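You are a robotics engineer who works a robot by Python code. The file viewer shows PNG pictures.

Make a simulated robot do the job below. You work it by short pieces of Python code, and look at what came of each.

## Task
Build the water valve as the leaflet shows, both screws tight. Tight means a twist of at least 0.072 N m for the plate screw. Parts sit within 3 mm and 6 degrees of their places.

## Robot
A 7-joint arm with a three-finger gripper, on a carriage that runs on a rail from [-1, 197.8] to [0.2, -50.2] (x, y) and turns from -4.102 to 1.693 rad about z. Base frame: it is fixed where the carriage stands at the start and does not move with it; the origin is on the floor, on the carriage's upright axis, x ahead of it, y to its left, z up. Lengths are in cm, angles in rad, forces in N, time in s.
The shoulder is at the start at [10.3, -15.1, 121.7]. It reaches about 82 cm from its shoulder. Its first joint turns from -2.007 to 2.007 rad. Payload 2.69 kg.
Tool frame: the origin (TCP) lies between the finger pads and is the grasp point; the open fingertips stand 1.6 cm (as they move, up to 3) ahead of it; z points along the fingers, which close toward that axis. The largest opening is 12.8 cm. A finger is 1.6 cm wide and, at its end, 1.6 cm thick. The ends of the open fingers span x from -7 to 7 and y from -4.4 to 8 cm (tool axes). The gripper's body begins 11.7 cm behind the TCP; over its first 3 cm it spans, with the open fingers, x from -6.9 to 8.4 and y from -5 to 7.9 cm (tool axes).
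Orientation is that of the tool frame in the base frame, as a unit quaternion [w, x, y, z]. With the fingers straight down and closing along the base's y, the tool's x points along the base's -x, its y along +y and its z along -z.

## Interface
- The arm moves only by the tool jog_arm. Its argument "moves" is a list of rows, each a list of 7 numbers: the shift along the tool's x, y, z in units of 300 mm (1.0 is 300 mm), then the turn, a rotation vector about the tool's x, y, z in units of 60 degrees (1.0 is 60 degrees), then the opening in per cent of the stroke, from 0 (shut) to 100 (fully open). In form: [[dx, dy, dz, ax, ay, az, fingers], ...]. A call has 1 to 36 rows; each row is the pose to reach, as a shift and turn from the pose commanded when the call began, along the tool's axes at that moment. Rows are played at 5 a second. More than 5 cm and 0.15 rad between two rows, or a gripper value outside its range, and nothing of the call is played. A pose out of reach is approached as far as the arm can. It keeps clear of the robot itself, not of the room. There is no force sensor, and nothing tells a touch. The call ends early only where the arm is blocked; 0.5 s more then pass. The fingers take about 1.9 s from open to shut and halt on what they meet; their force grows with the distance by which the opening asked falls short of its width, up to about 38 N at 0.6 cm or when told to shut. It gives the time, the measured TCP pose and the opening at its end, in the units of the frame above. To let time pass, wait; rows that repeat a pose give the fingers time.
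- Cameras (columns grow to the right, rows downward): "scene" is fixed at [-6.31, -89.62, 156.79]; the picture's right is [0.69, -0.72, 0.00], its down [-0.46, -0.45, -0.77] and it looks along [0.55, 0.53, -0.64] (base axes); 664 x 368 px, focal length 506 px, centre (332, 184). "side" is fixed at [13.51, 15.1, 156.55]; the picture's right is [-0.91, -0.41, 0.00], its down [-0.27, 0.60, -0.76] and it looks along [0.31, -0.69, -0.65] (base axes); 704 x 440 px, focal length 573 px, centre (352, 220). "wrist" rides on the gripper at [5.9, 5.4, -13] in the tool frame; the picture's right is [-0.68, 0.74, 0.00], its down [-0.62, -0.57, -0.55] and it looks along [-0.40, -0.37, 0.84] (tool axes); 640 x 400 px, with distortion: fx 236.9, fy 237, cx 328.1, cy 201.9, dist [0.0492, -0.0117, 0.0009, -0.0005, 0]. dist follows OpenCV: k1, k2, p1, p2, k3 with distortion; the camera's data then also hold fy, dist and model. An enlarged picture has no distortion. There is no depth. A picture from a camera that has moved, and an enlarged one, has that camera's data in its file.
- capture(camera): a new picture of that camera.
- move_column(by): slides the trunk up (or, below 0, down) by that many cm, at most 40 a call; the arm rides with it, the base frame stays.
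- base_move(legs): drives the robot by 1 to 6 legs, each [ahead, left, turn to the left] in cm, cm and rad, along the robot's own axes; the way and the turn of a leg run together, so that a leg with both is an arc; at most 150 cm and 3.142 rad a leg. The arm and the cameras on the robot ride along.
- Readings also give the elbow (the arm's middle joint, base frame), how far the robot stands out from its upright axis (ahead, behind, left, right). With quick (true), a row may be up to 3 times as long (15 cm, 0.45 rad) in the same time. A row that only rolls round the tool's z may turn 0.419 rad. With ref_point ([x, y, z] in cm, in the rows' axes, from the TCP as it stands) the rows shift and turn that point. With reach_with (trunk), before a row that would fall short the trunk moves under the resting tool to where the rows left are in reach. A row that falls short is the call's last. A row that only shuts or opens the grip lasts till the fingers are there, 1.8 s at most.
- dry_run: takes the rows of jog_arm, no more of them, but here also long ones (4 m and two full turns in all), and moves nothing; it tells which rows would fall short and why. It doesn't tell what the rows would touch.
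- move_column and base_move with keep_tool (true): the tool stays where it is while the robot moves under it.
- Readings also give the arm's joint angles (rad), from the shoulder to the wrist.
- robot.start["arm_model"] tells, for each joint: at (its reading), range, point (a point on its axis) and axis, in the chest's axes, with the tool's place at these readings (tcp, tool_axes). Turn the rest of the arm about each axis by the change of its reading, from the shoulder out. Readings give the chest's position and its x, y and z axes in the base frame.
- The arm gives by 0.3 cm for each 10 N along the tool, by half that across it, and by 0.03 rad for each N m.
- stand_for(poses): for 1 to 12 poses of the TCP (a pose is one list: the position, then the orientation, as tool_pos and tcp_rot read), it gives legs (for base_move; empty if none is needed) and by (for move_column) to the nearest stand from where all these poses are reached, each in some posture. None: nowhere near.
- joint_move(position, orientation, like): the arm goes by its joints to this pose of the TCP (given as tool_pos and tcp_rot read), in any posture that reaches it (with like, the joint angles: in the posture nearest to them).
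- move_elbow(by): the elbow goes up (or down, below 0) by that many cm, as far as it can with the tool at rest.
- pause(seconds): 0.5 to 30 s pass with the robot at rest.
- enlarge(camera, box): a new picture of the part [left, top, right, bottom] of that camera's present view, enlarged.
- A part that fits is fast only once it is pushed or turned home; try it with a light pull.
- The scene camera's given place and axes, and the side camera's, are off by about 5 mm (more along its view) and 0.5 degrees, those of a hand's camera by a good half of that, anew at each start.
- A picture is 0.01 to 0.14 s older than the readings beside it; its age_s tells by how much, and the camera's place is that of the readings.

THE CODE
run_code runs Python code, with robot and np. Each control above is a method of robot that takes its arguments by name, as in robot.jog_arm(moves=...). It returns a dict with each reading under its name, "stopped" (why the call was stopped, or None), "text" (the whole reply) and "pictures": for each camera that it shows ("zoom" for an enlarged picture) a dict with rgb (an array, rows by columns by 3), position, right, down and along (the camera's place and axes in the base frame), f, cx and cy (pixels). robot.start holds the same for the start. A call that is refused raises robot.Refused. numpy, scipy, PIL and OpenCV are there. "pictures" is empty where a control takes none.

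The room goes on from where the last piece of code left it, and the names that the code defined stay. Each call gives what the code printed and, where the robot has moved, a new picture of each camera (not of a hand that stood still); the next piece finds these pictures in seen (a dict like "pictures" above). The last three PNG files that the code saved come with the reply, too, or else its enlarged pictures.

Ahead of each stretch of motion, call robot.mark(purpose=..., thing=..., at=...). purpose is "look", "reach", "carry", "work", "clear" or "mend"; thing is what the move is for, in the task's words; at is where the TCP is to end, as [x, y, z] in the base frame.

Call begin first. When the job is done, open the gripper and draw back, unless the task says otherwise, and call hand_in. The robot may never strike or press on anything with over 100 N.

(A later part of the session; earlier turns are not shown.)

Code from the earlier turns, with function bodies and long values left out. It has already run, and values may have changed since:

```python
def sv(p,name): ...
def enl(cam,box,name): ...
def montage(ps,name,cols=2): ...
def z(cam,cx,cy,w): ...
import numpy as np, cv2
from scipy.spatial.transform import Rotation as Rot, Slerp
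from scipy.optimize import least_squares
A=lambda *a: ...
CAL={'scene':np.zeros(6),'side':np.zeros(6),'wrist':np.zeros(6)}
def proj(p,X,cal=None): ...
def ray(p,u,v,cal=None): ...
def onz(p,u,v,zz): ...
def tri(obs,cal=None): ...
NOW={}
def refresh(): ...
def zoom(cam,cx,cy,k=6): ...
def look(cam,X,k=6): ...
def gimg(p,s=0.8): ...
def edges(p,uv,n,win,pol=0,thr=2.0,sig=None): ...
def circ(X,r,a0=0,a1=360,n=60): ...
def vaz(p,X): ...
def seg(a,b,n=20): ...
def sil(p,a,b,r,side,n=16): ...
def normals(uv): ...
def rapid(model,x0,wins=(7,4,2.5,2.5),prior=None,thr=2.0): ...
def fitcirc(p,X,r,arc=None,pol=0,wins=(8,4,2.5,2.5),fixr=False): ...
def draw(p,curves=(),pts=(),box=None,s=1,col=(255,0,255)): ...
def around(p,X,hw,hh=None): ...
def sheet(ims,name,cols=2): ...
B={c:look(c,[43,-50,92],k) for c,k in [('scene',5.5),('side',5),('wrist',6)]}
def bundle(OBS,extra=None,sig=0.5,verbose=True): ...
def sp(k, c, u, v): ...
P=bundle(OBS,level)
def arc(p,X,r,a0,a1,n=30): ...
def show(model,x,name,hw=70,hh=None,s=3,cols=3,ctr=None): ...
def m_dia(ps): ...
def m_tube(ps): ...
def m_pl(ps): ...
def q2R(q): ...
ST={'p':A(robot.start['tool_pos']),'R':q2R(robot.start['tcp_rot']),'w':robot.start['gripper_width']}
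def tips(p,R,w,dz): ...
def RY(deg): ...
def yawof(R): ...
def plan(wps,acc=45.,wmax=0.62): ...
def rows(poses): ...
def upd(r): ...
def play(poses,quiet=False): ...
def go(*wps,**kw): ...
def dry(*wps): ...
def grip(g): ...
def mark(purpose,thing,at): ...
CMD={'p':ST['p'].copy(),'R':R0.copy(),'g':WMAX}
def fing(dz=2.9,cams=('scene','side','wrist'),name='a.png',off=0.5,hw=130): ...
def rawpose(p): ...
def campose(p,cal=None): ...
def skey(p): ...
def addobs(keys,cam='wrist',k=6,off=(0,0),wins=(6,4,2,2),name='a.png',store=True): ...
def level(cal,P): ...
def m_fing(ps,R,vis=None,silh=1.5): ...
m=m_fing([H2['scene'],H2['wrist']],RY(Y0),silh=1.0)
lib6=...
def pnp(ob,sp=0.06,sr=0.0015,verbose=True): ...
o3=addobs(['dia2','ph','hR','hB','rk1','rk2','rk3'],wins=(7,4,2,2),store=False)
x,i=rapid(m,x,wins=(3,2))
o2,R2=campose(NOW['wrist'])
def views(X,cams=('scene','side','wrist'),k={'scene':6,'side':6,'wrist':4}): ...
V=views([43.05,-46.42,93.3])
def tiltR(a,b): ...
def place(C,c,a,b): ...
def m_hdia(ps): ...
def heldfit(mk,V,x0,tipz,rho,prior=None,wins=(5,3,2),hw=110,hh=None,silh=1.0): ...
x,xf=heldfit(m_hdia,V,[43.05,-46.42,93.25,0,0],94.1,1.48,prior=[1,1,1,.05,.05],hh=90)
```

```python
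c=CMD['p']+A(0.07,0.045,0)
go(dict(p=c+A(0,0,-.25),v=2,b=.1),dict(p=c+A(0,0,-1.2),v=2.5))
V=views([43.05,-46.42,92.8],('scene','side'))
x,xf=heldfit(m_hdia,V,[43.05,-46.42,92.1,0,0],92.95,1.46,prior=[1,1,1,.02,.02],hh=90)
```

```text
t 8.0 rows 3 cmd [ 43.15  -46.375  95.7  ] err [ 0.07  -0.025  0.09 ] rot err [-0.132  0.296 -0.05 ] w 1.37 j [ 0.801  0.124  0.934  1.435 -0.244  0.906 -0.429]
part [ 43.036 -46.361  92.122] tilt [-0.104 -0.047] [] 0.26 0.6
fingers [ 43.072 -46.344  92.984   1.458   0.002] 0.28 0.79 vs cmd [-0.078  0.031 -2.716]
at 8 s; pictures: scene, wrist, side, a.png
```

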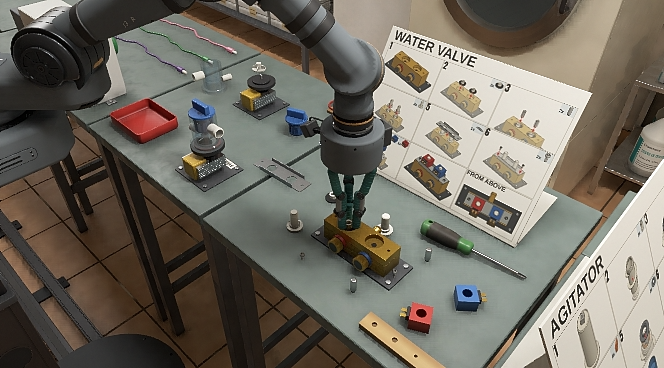

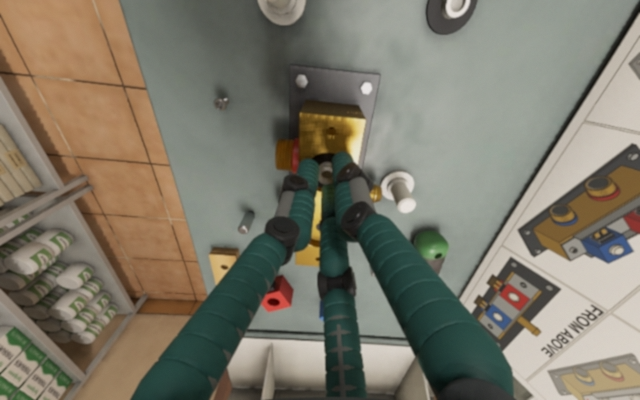

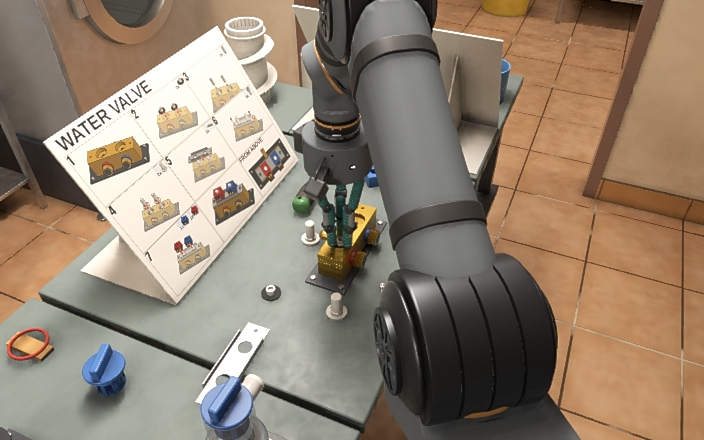

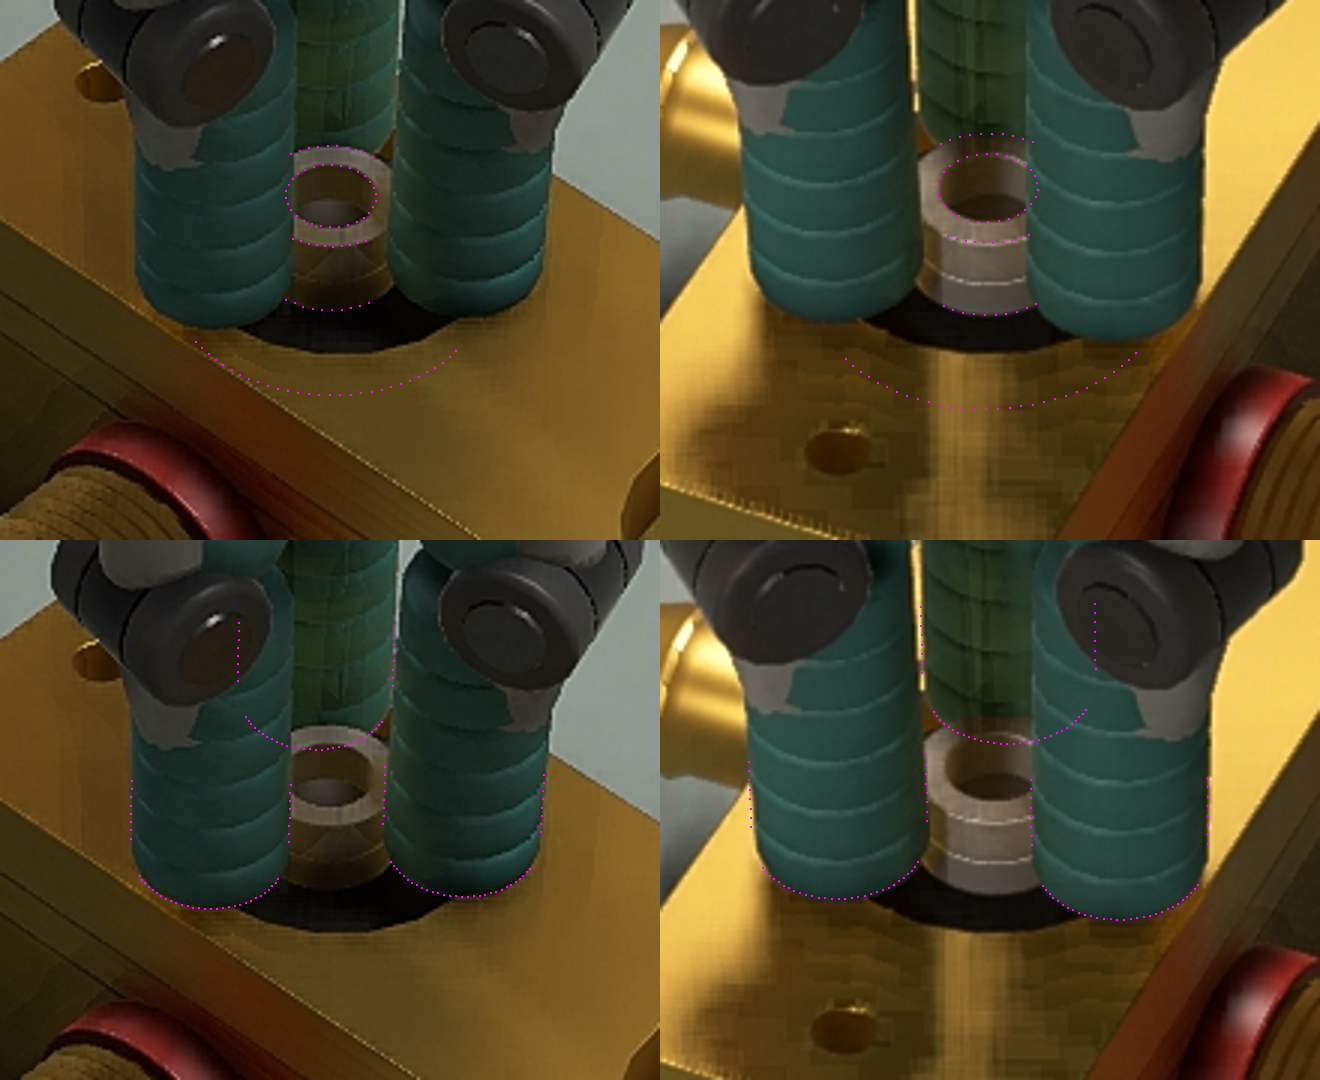

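```python
mark('clear','first diaphragm',CMD['p'])
grip(2.4)
def m_hub(ps):
    def m(x):
        X,Y,Z,a,b=x; o=[]; c=[X,Y,Z]
        for p in ps:
            o+=[(p,place(C,c,a,b),0) for C in [arc(p,[X,Y,Z],.45,0,360),arc(p,[X,Y,Z],.722,0,360)]]
        return o
    return m
V=views([43.05,-46.42,92.8],('scene','side'))
x,xf=heldfit(m_hub,V,[43.05,-46.4,93.05,0,0],92.9,2.0,prior=[1,1,1,.02,.02],hh=90,wins=(7,4,2))
```

```text
t 8.6 rows 1 cmd [ 43.15  -46.375  95.7  ] err [-0.02  -0.115  0.23 ] rot err [-0.066  0.148 -0.05 ] w 2.38 j [ 0.801  0.124  0.93   1.435 -0.243  0.906 -0.431]
part [ 42.972 -46.438  93.131] tilt [-0.196 -0.176] [] 0.17 0.97
fingers [ 43.008 -46.429  92.989   1.959   0.007] 0.24 0.74 vs cmd [-0.142 -0.054 -2.711]
at 9 s; pictures: scene, wrist, side, a.png
```

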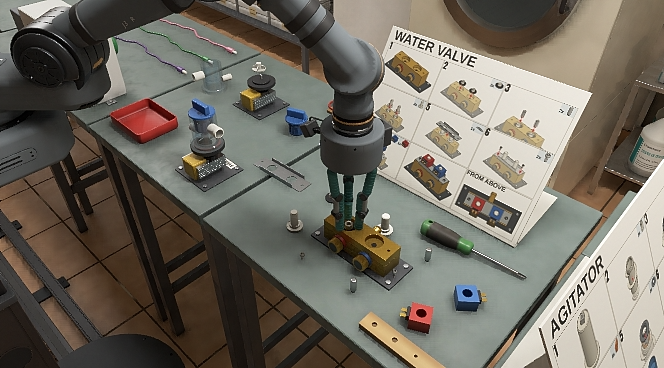

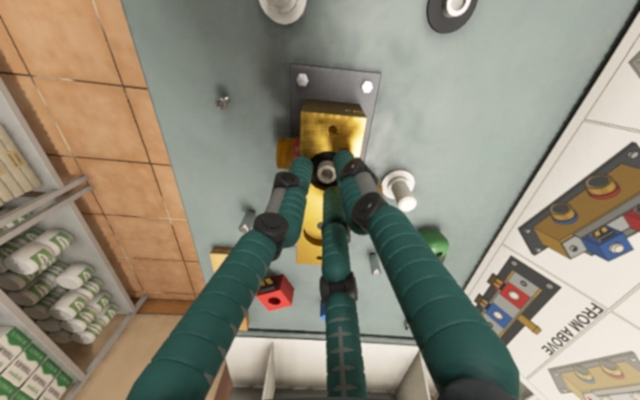

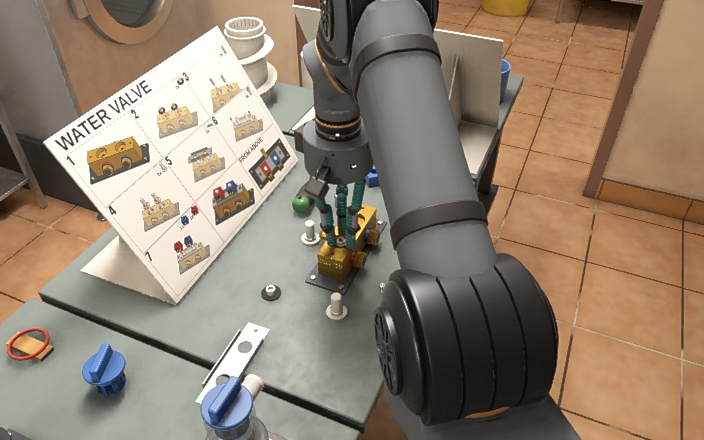

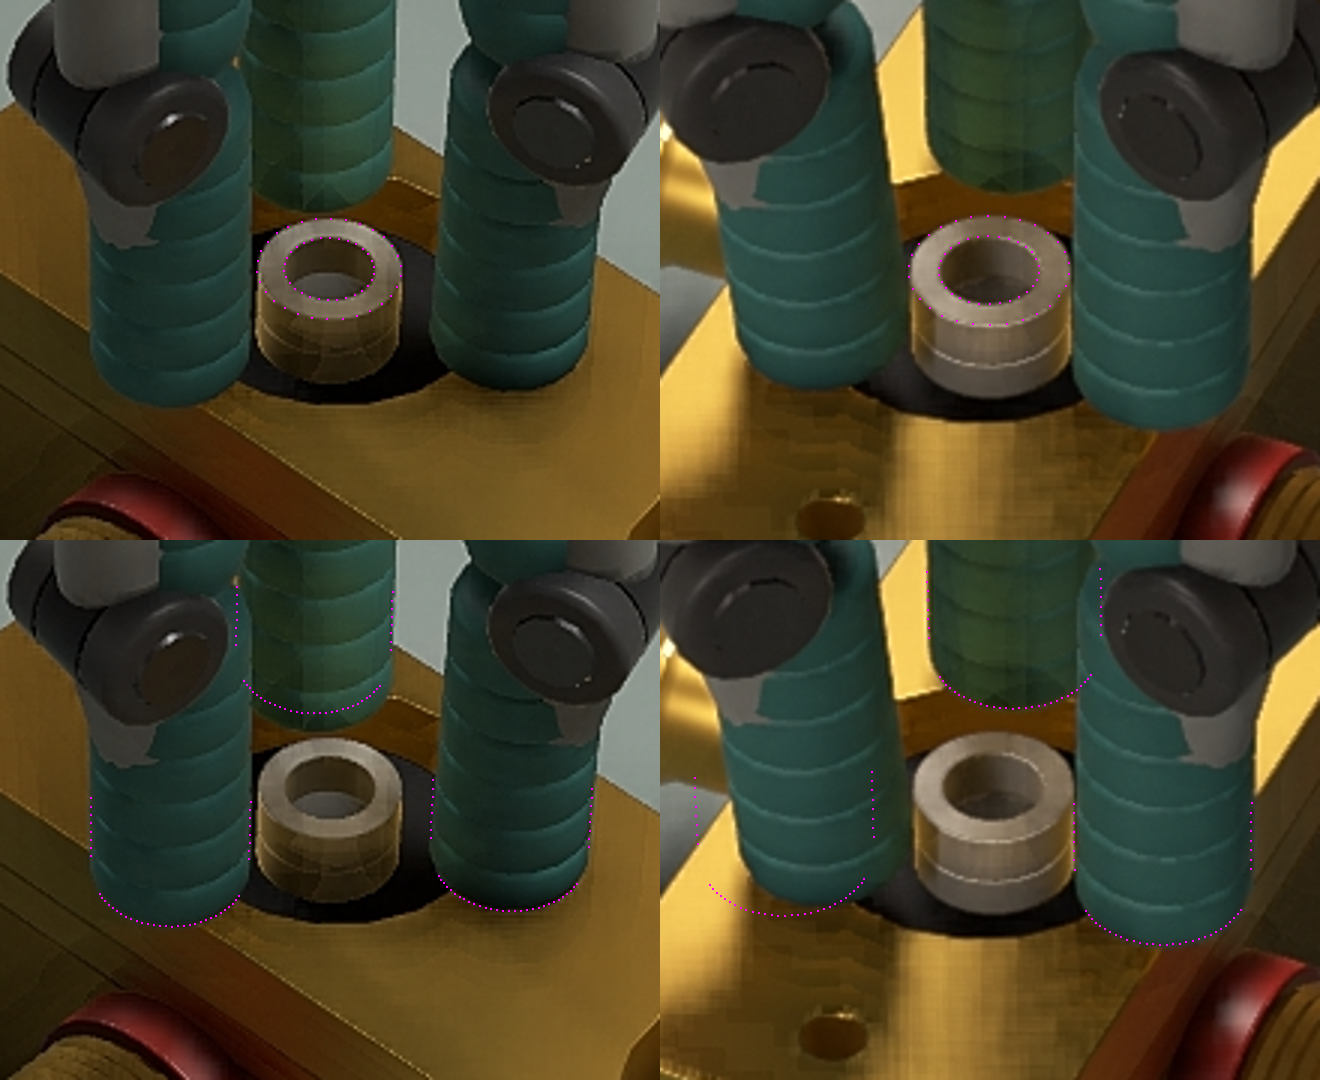

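```python
def m_one(ps,a):
    def m(x):
        c=x[:3]; ax=tiltR(x[3],x[4])[:,2]; o=[]
        for p in ps:
            o.append((p,place(arc(p,c,.761,115,245),c,x[3],x[4]),0))
            o+=[(p,sil(p,c+ax*.2,c+ax*1.6,.787,s,10),0) for s in (1,-1)]
        return o
    return m
V2=views([43.05,-46.42,93.5])
ims=[]
for j,(az,rho) in enumerate([(48,1.7),(168,1.96),(288,1.96)]):
    d=A(np.cos(np.radians(az)),np.sin(np.radians(az)),0); c=A(43.008,-46.429,92.97)+rho*d
    m=m_one([V2['scene'],V2['side']],az); x,i=rapid(m,[*c,0,0],wins=(6,4,2),prior=[1,1,1,.3,.3]); print(az,x[:3],np.degrees(x[3:]),'rho',(x[:3]-A(43.008,-46.429,0))@d,i['med'],i['inl'])
    ims+=show(m,x,None,60,70,s=3)
sheet(ims,'a.png',4)
sheet([draw(V2[c],s=1.3) for c in V2],'b.png')
```

```text
48 [ 44.048 -45.235  93.033] [-3.082  3.901] rho 1.5829966619582279 0.2 0.83
168 [ 41.097 -46.003  92.991] [-0.179 -0.8  ] rho 1.9573810323612881 0.15 0.97
288 [ 43.602 -48.279  92.985] [1.348 0.613] rho 1.9425366604494034 0.12 0.91
at 9 s; pictures: a.png, b.png
```

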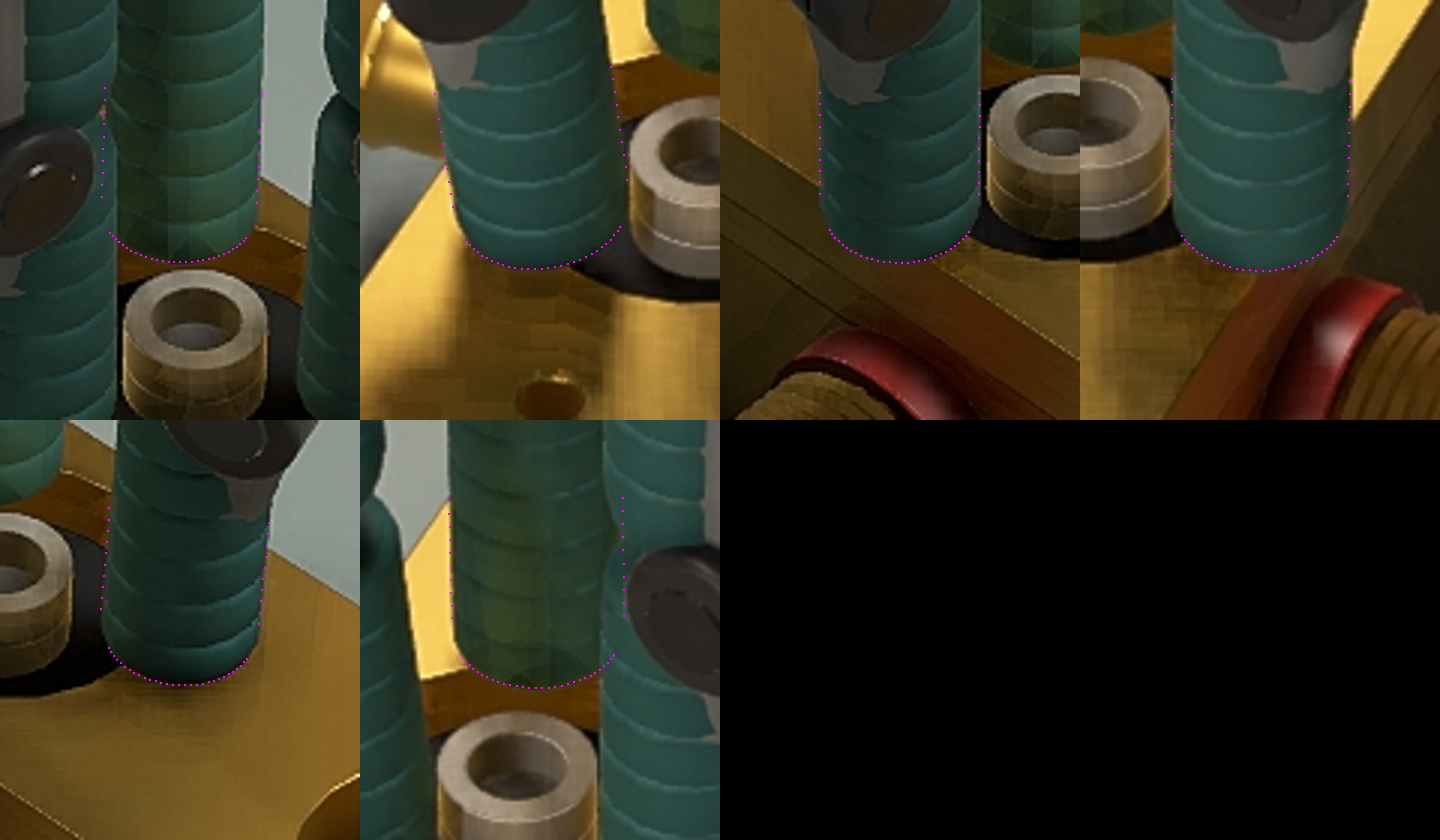

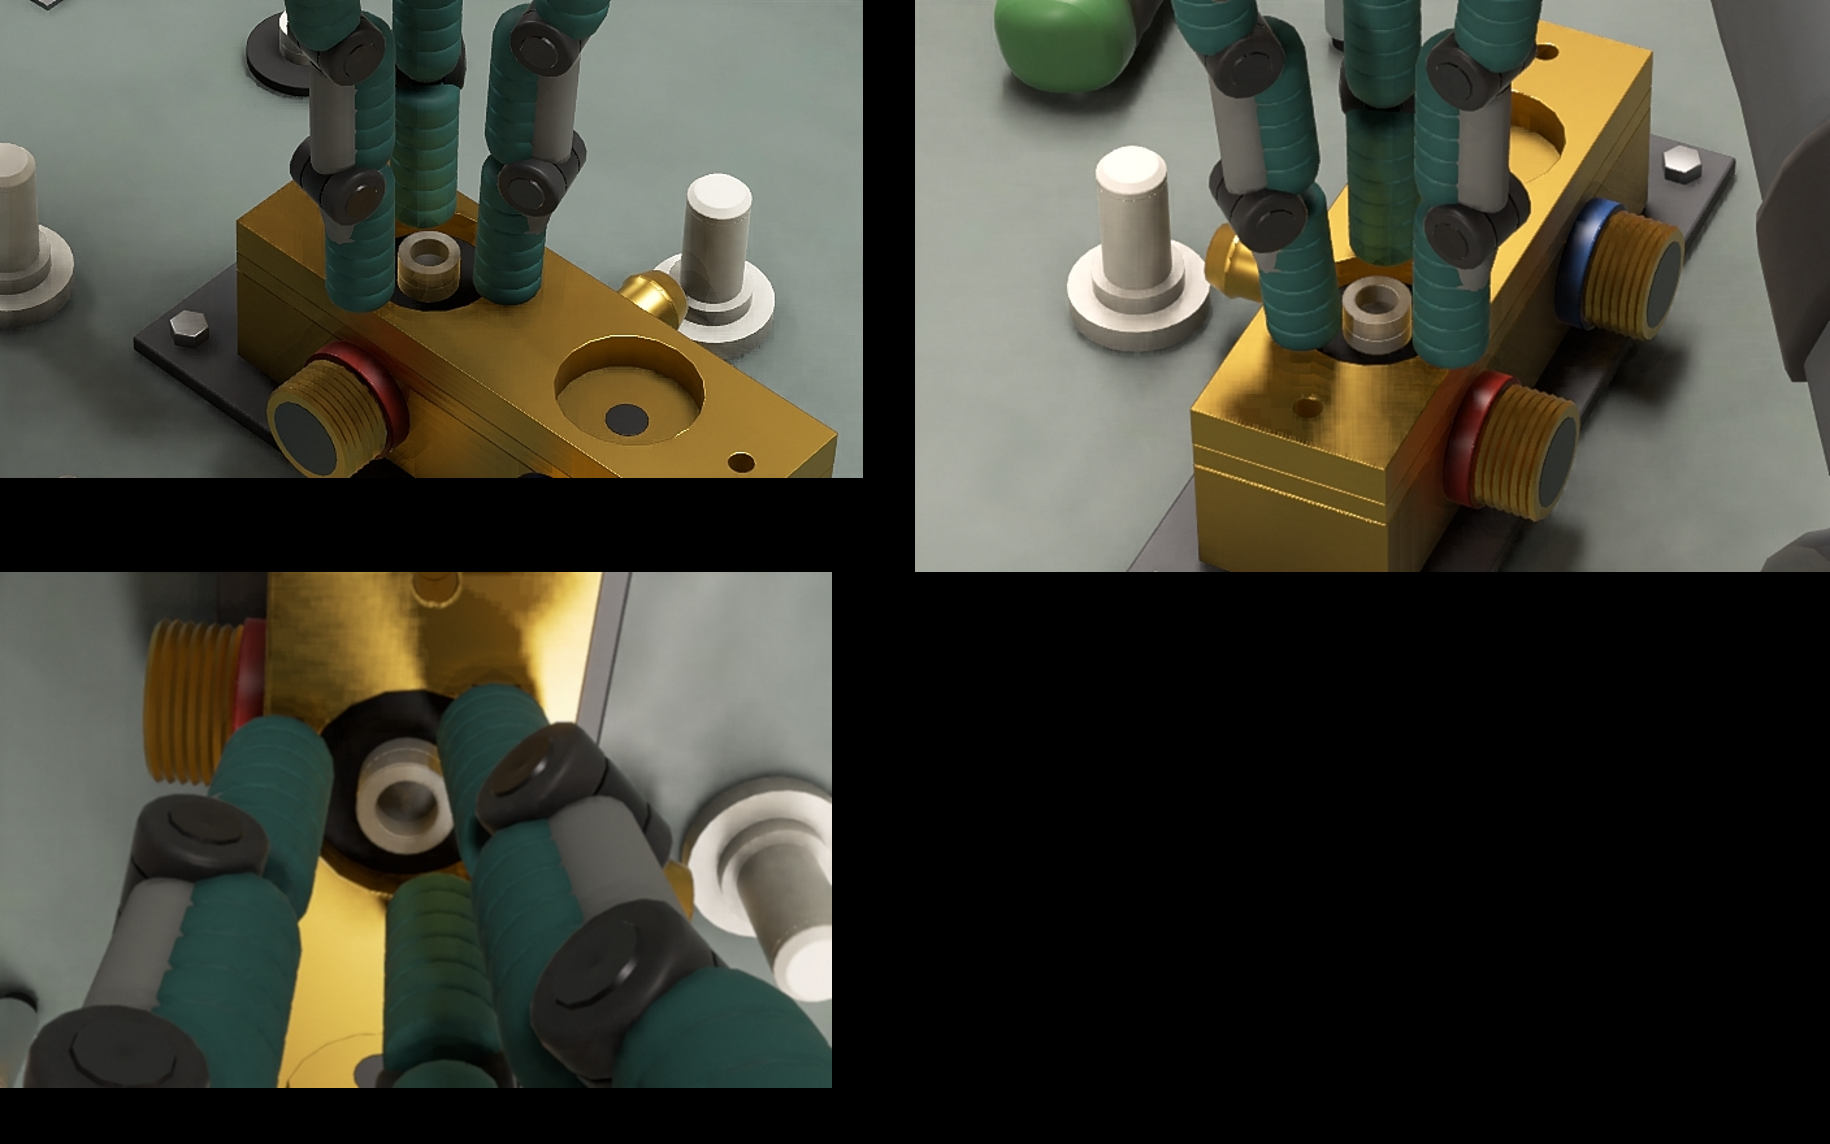

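```python
def m_pock(ps,c):
    def m(x):
        X,Y,zt,zf,r=x; o=[]
        for p in ps: o+=[(p,arc(p,[X,Y,zt],r,0,360,60),0),(p,arc(p,[X,Y,zf],r,-55,55),0)]
        return o
    return m
m=m_pock([B['scene'],B['side'],B['wrist']],0); x,i=rapid(m,[*P['pB'],91.85,1.68],wins=(4,2,2)); print(x,i['med'],i['inl'])
mark('reach','second diaphragm',[50.3,-35.6,91.6])
go(dict(p=CMD['p']+A(0,0,3.0),b=2.5,v=8),dict(p=[50.3,-35.6,98.2],b=3.5),dict(p=[50.3,-35.6,92.7],v=10))
V=views([50.24,-35.6,89.5],('scene','side'))
x,xf=heldfit(m_hub,V,[*P['dia2'],0,0],89.85,2.0,prior=[1,1,1,.02,.02],hh=90,wins=(3,2))
V3=views([43.05,-46.42,92.8],('scene','side')); m=m_hub([V3['scene'],V3['side']]); x,i=rapid(m,[42.97,-46.44,93.1,0,0],wins=(5,3,2),prior=[1,1,1,.05,.05]); print('placed',x,i['med'],i['inl']); show(m,x,'b.png',90,70,cols=2)
```

```text
[ 43.065 -52.408  92.797  91.813   1.686] 0.29 0.93
t 10.8 rows 9 cmd [ 50.3 -35.6  92.7] err [ 0.1  -0.03 -0.07] rot err [-0.066  0.148 -0.05 ] w 2.38 j [ 0.602  0.101  0.935  1.606 -0.183  0.702 -0.148]
part [ 50.245 -35.593  89.138] tilt [-0.118 -0.328] [] 0.22 0.96
fingers [ 50.17  -35.534  89.802   2.003   0.002] 0.17 0.97 vs cmd [-0.13   0.066 -2.898]
placed [ 42.984 -46.435  93.124   0.004  -0.003] 0.07 0.6
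at 11 s; pictures: scene, wrist, side, a.png, b.png
```

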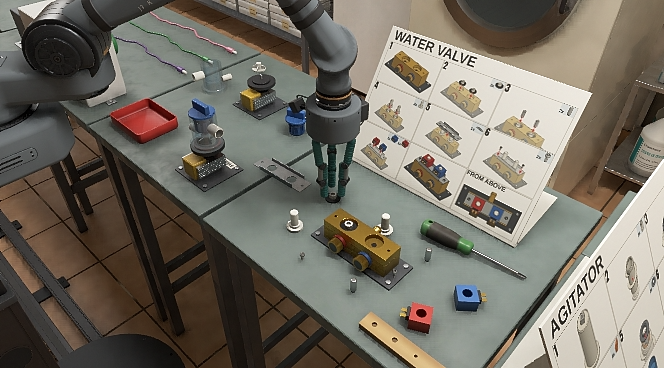

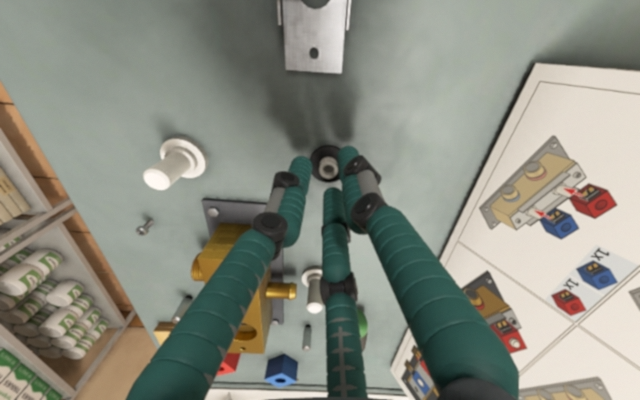

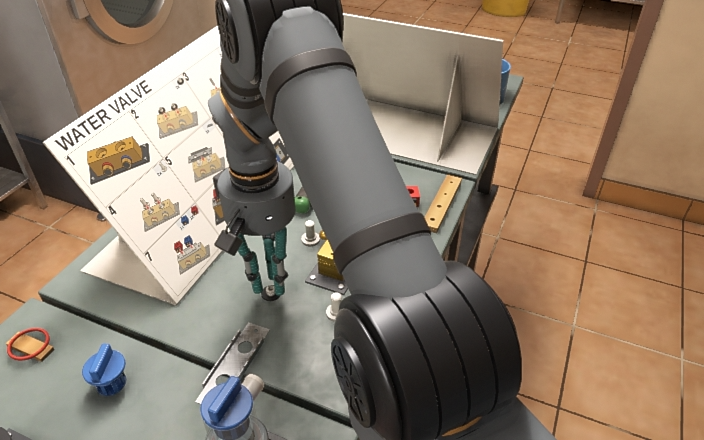

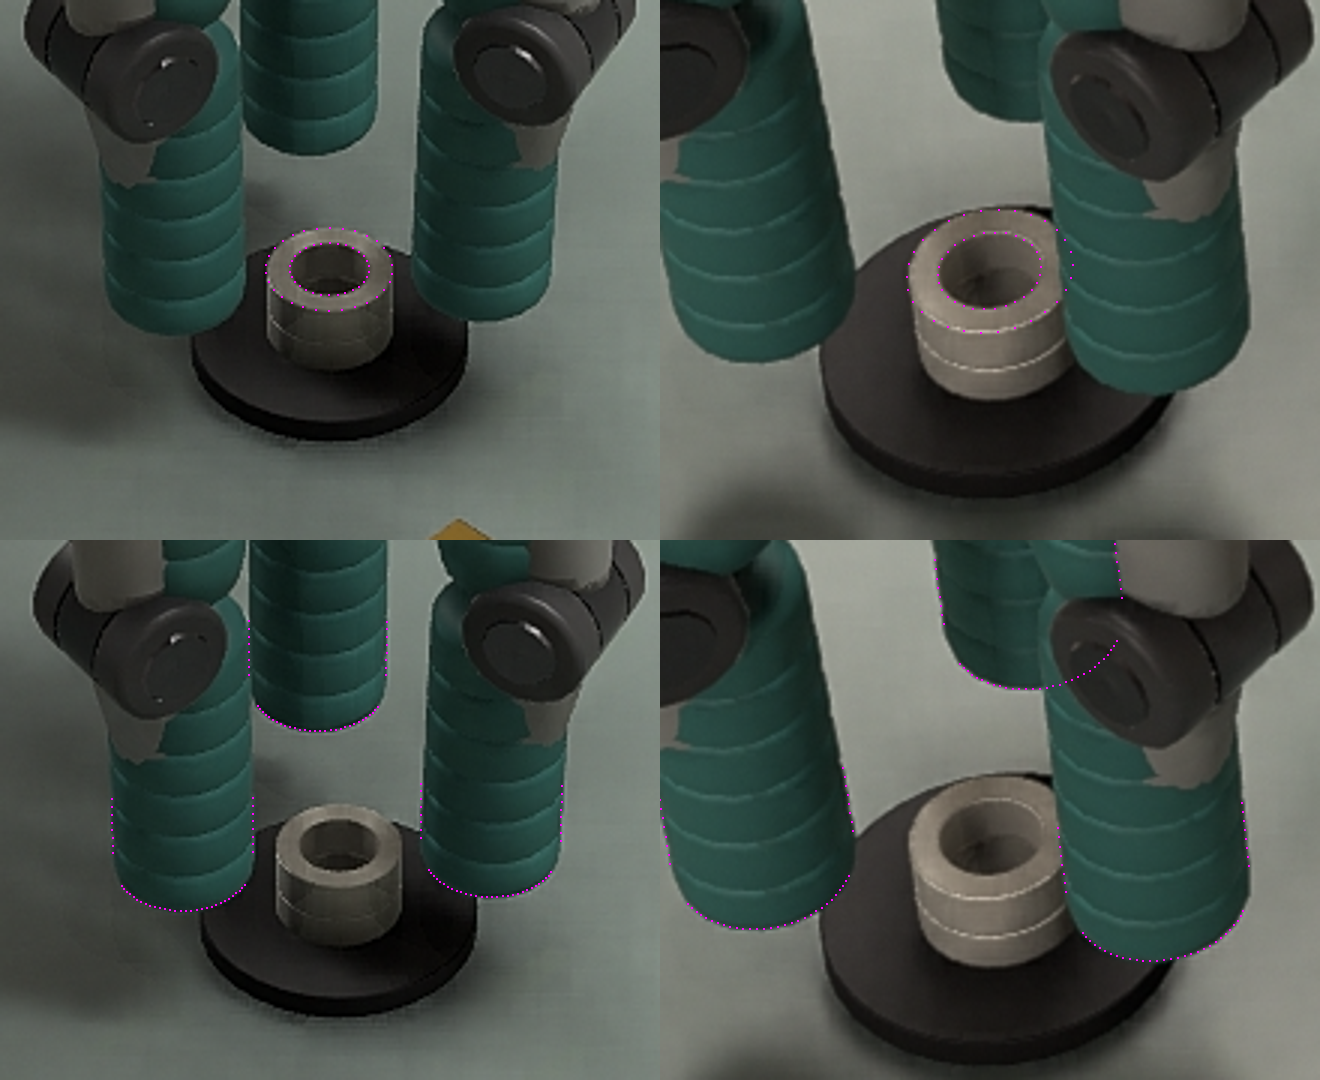

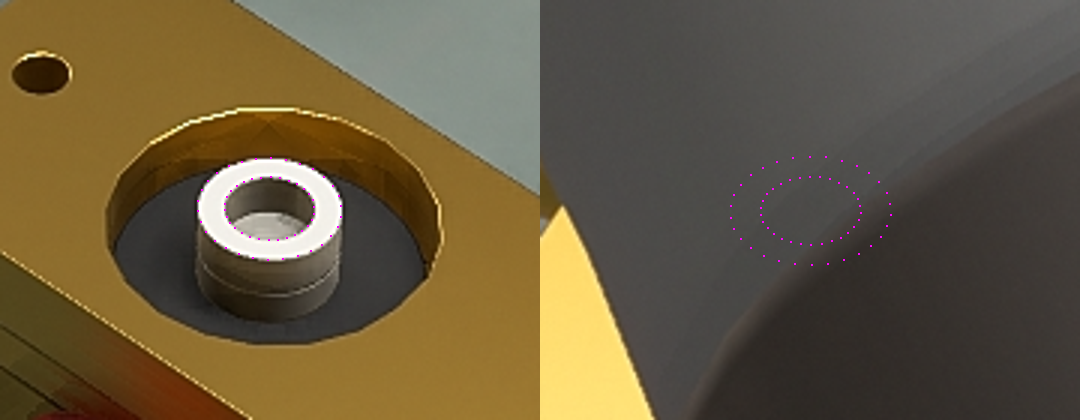

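```python
ps=plan([dict(p=[50.37,-35.69,91.6],g=2.2,v=4)])
play(ps+[(ps[-1][0],ps[-1][1],1.1)])
assert 1.25<ST['w']<1.5
mark('carry','second diaphragm',[43.17,-52.41,95.8])
go(dict(p=[50.37,-35.69,99.8],b=4),dict(p=[43.17,-52.40,99.8],b=2.8),dict(p=[43.17,-52.40,96.8],v=6))
V=views([43.07,-52.41,93.3],('scene','side'))
x,xf=heldfit(m_hdia,V,[43.07,-52.41,93.2,0,0],94.05,1.46,prior=[1,1,1,.05,.05],hh=90)
print(P['pB'],P['dB'])
```

```text
t 12.1 rows 3 cmd [ 50.37 -35.69  91.6 ] err [ 0.08 -0.02  0.18] rot err [-0.025  0.255 -0.05 ] w 1.41 j [ 0.602  0.101  0.967  1.588 -0.18   0.686 -0.145]
t 14.7 rows 11 cmd [ 43.17 -52.4   96.8 ] err [ 0.14 -0.11  0.17] rot err [-0.041 -0.107  0.164] w 1.41 j [ 0.869  0.11   1.08   1.044 -0.326  1.194 -0.576]
part [ 43.083 -52.346  93.168] tilt [0.899 0.71 ] [] 0.32 0.87
fingers [ 43.096 -52.394  94.093   1.465  -0.002] 0.29 0.8 vs cmd [-0.074  0.006 -2.707]
[ 43.068 -52.412  92.795] [ 43.074 -52.42   91.847]
at 15 s; pictures: scene, wrist, side, a.png
```

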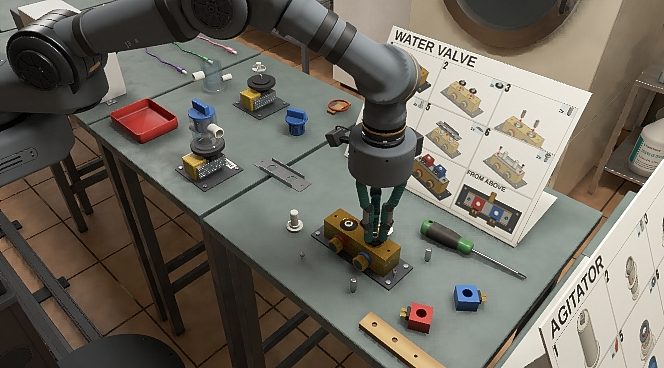

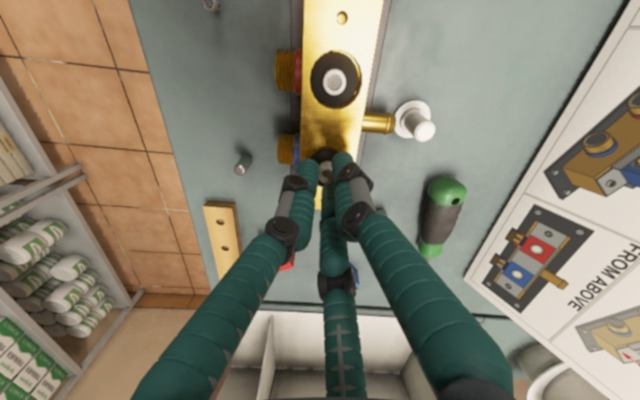

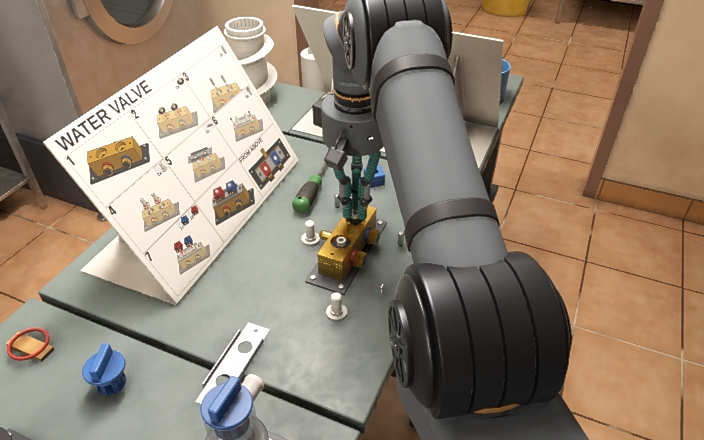

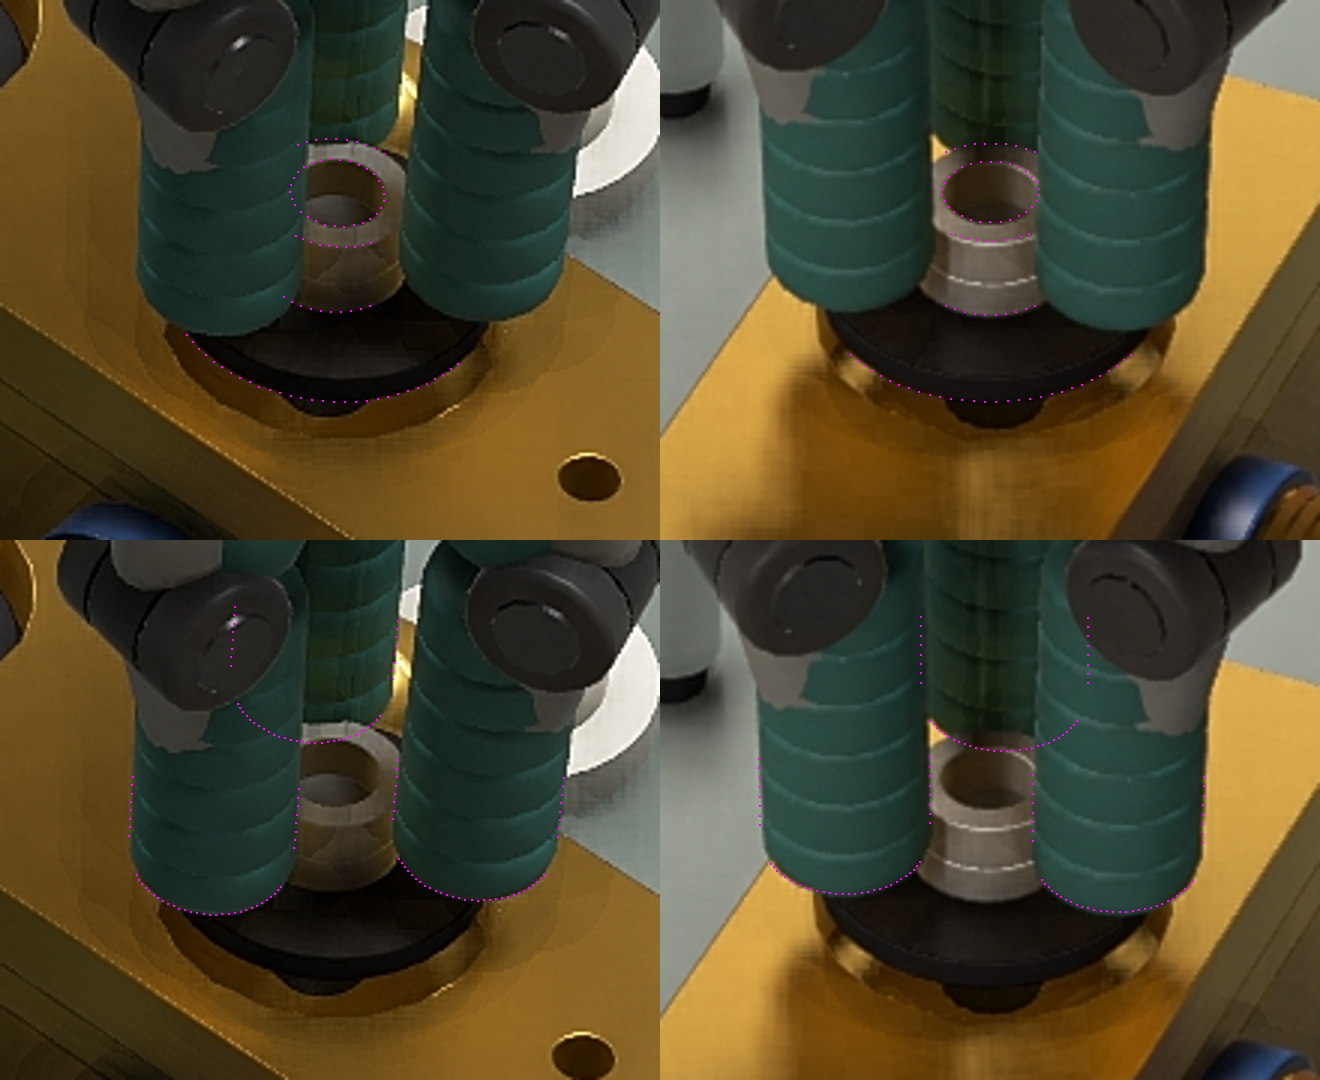

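```python
c=CMD['p']+A(-0.01,-0.09,0)
go(dict(p=c+A(0,0,-.2),v=2,b=.1),dict(p=c+A(0,0,-1.0),v=2.5))
V=views([43.07,-52.41,92.8],('scene','side'))
x,xf=heldfit(m_hub,V,[43.07,-52.41,93.4,0,0],93.1,1.46,prior=[1,1,1,.02,.02],hh=90)
if x[2]<93.5 and np.hypot(*(x[:2]-P['pB'][:2]))<0.1:
    mark('clear','second diaphragm',CMD['p'])
    grip(2.0)
    V=views([43.07,-52.41,92.8],('scene','side'))
    x,xf=heldfit(m_hub,V,[43.07,-52.41,93.12,0,0],93.03,1.8,prior=[1,1,1,.02,.02],hh=90)
```

```text
t 15.6 rows 3 cmd [ 43.16 -52.49  95.8 ] err [ 0.03 -0.07 -0.02] rot err [ 0.107 -0.041  0.164] w 1.41 j [ 0.867  0.113  1.101  1.044 -0.319  1.168 -0.569]
part [ 43.031 -52.402  93.284] tilt [-0.526  0.057] [] 0.34 0.72
fingers [ 43.031 -52.426  92.992   1.463   0.002] 0.27 0.79 vs cmd [-0.129  0.064 -2.808]
t 16.2 rows 1 cmd [ 43.16 -52.49  95.8 ] err [0.02 0.08 0.14] rot err [0.    0.    0.057] w 2.03 j [ 0.867  0.115  1.101  1.045 -0.318  1.168 -0.569]
part [ 43.044 -52.398  93.129] tilt [-0.078 -0.036] [] 0.19 0.93
fingers [ 43.011 -52.433  92.981   1.808   0.002] 0.18 0.89 vs cmd [-0.149  0.057 -2.819]
at 16 s; pictures: scene, wrist, side, a.png
```

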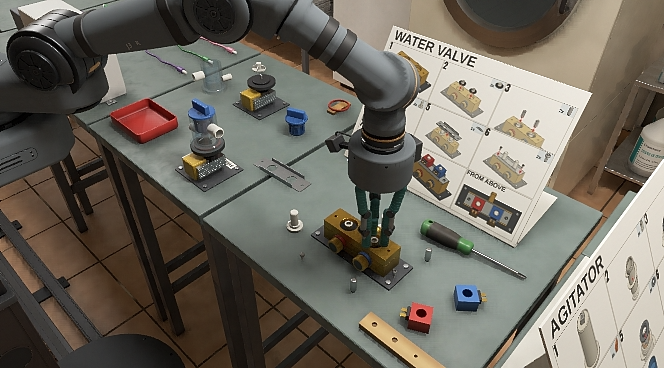

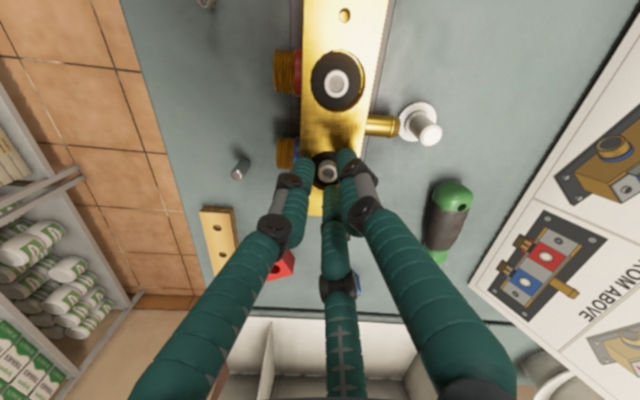

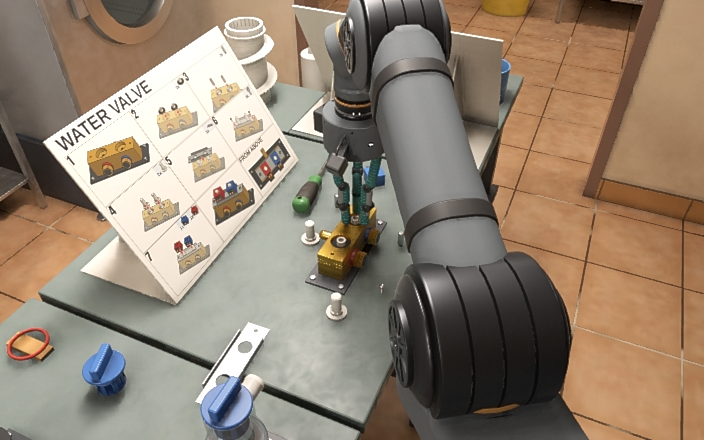

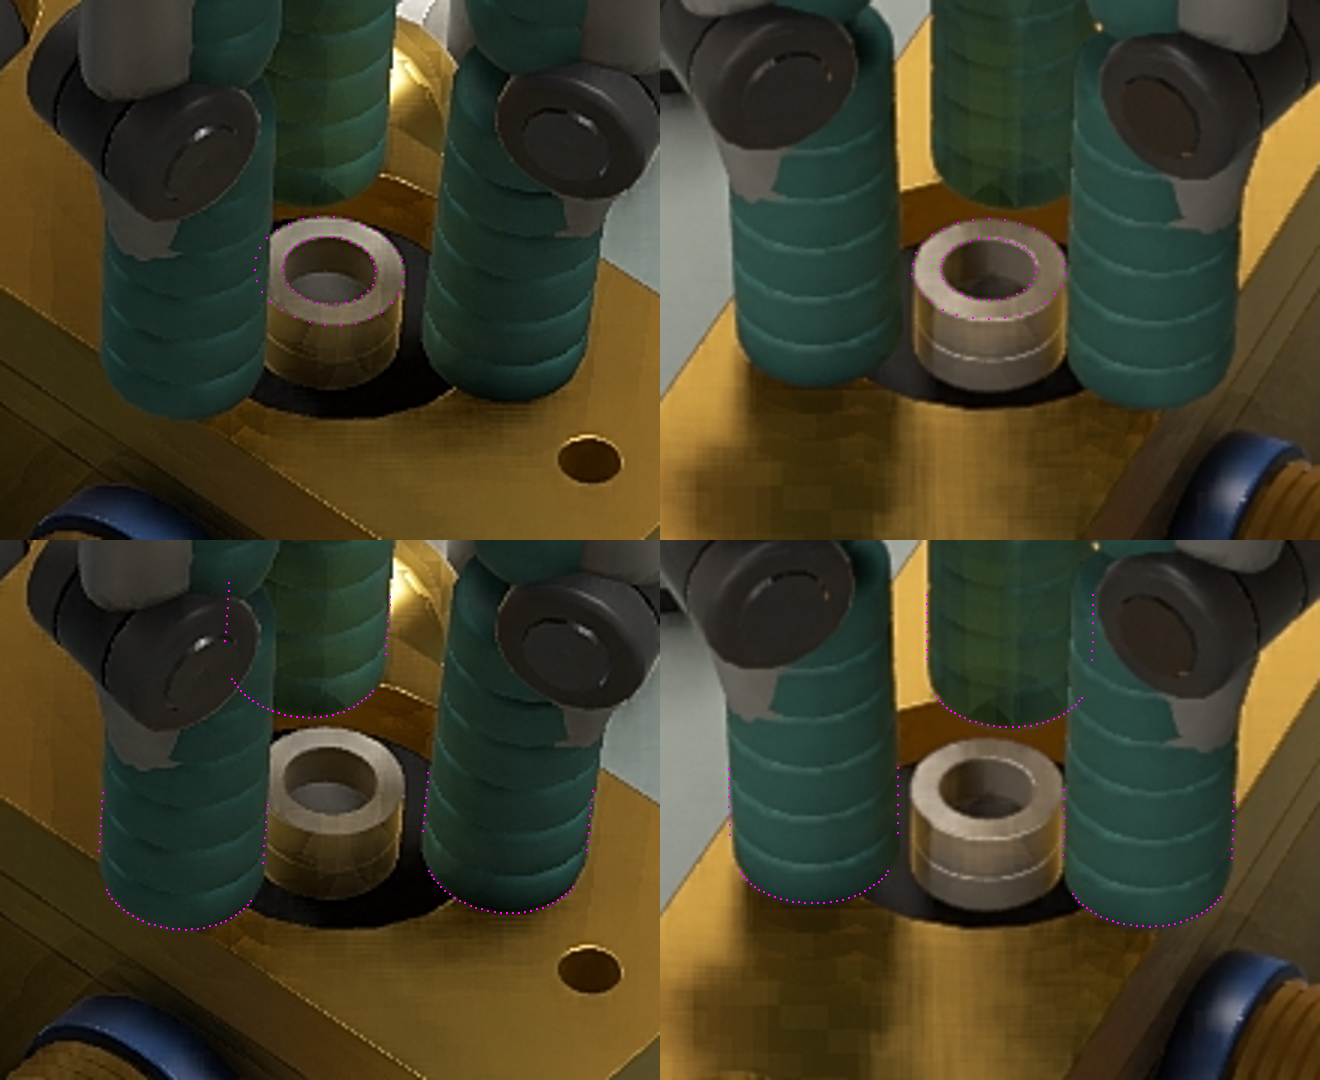

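```python
mark('work','second diaphragm',[43.19,-52.46,95.5])
go(dict(p=[43.19,-52.46,96.6],v=5))
go(dict(p=[43.19,-52.46,96.4],g=0.4,v=5),dict(p=[43.19,-52.46,95.5],v=2))
V=views([43.07,-52.41,93.0],('scene','side'))
mf=m_fing([V['scene'],V['side']],CMD['R'],silh=1.0); xf,i=rapid(mf,[43.05,-52.41,93.25,1.0,0,.761,.787],wins=(7,4,2),prior=[1,1,1,1,.01,1e-4,1e-4]); print('fingers',xf[:5],i['med'],i['inl'],'vs cmd',xf[:3]-CMD['p'])
sheet(show(mf,xf,None,110,90,s=3),'a.png')
```

```text
t 17.1 rows 2 cmd [ 43.19 -52.46  96.6 ] err [ 0.04 -0.03  0.06] rot err [-0.148 -0.066  0.164] w 2.03 j [ 0.867  0.113  1.086  1.045 -0.325  1.183 -0.574]
t 18.8 rows 5 cmd [ 43.19 -52.46  95.5 ] err [ 0.17 -0.07  0.37] rot err [-0.148 -0.066  0.057] w 0.24 j [ 0.866  0.115  1.103  1.04  -0.319  1.168 -0.567]
fingers [ 43.066 -52.422  93.254   0.929  -0.001] 0.27 0.69 vs cmd [-0.124  0.038 -2.246]
at 19 s; pictures: scene, wrist, side, a.png
```

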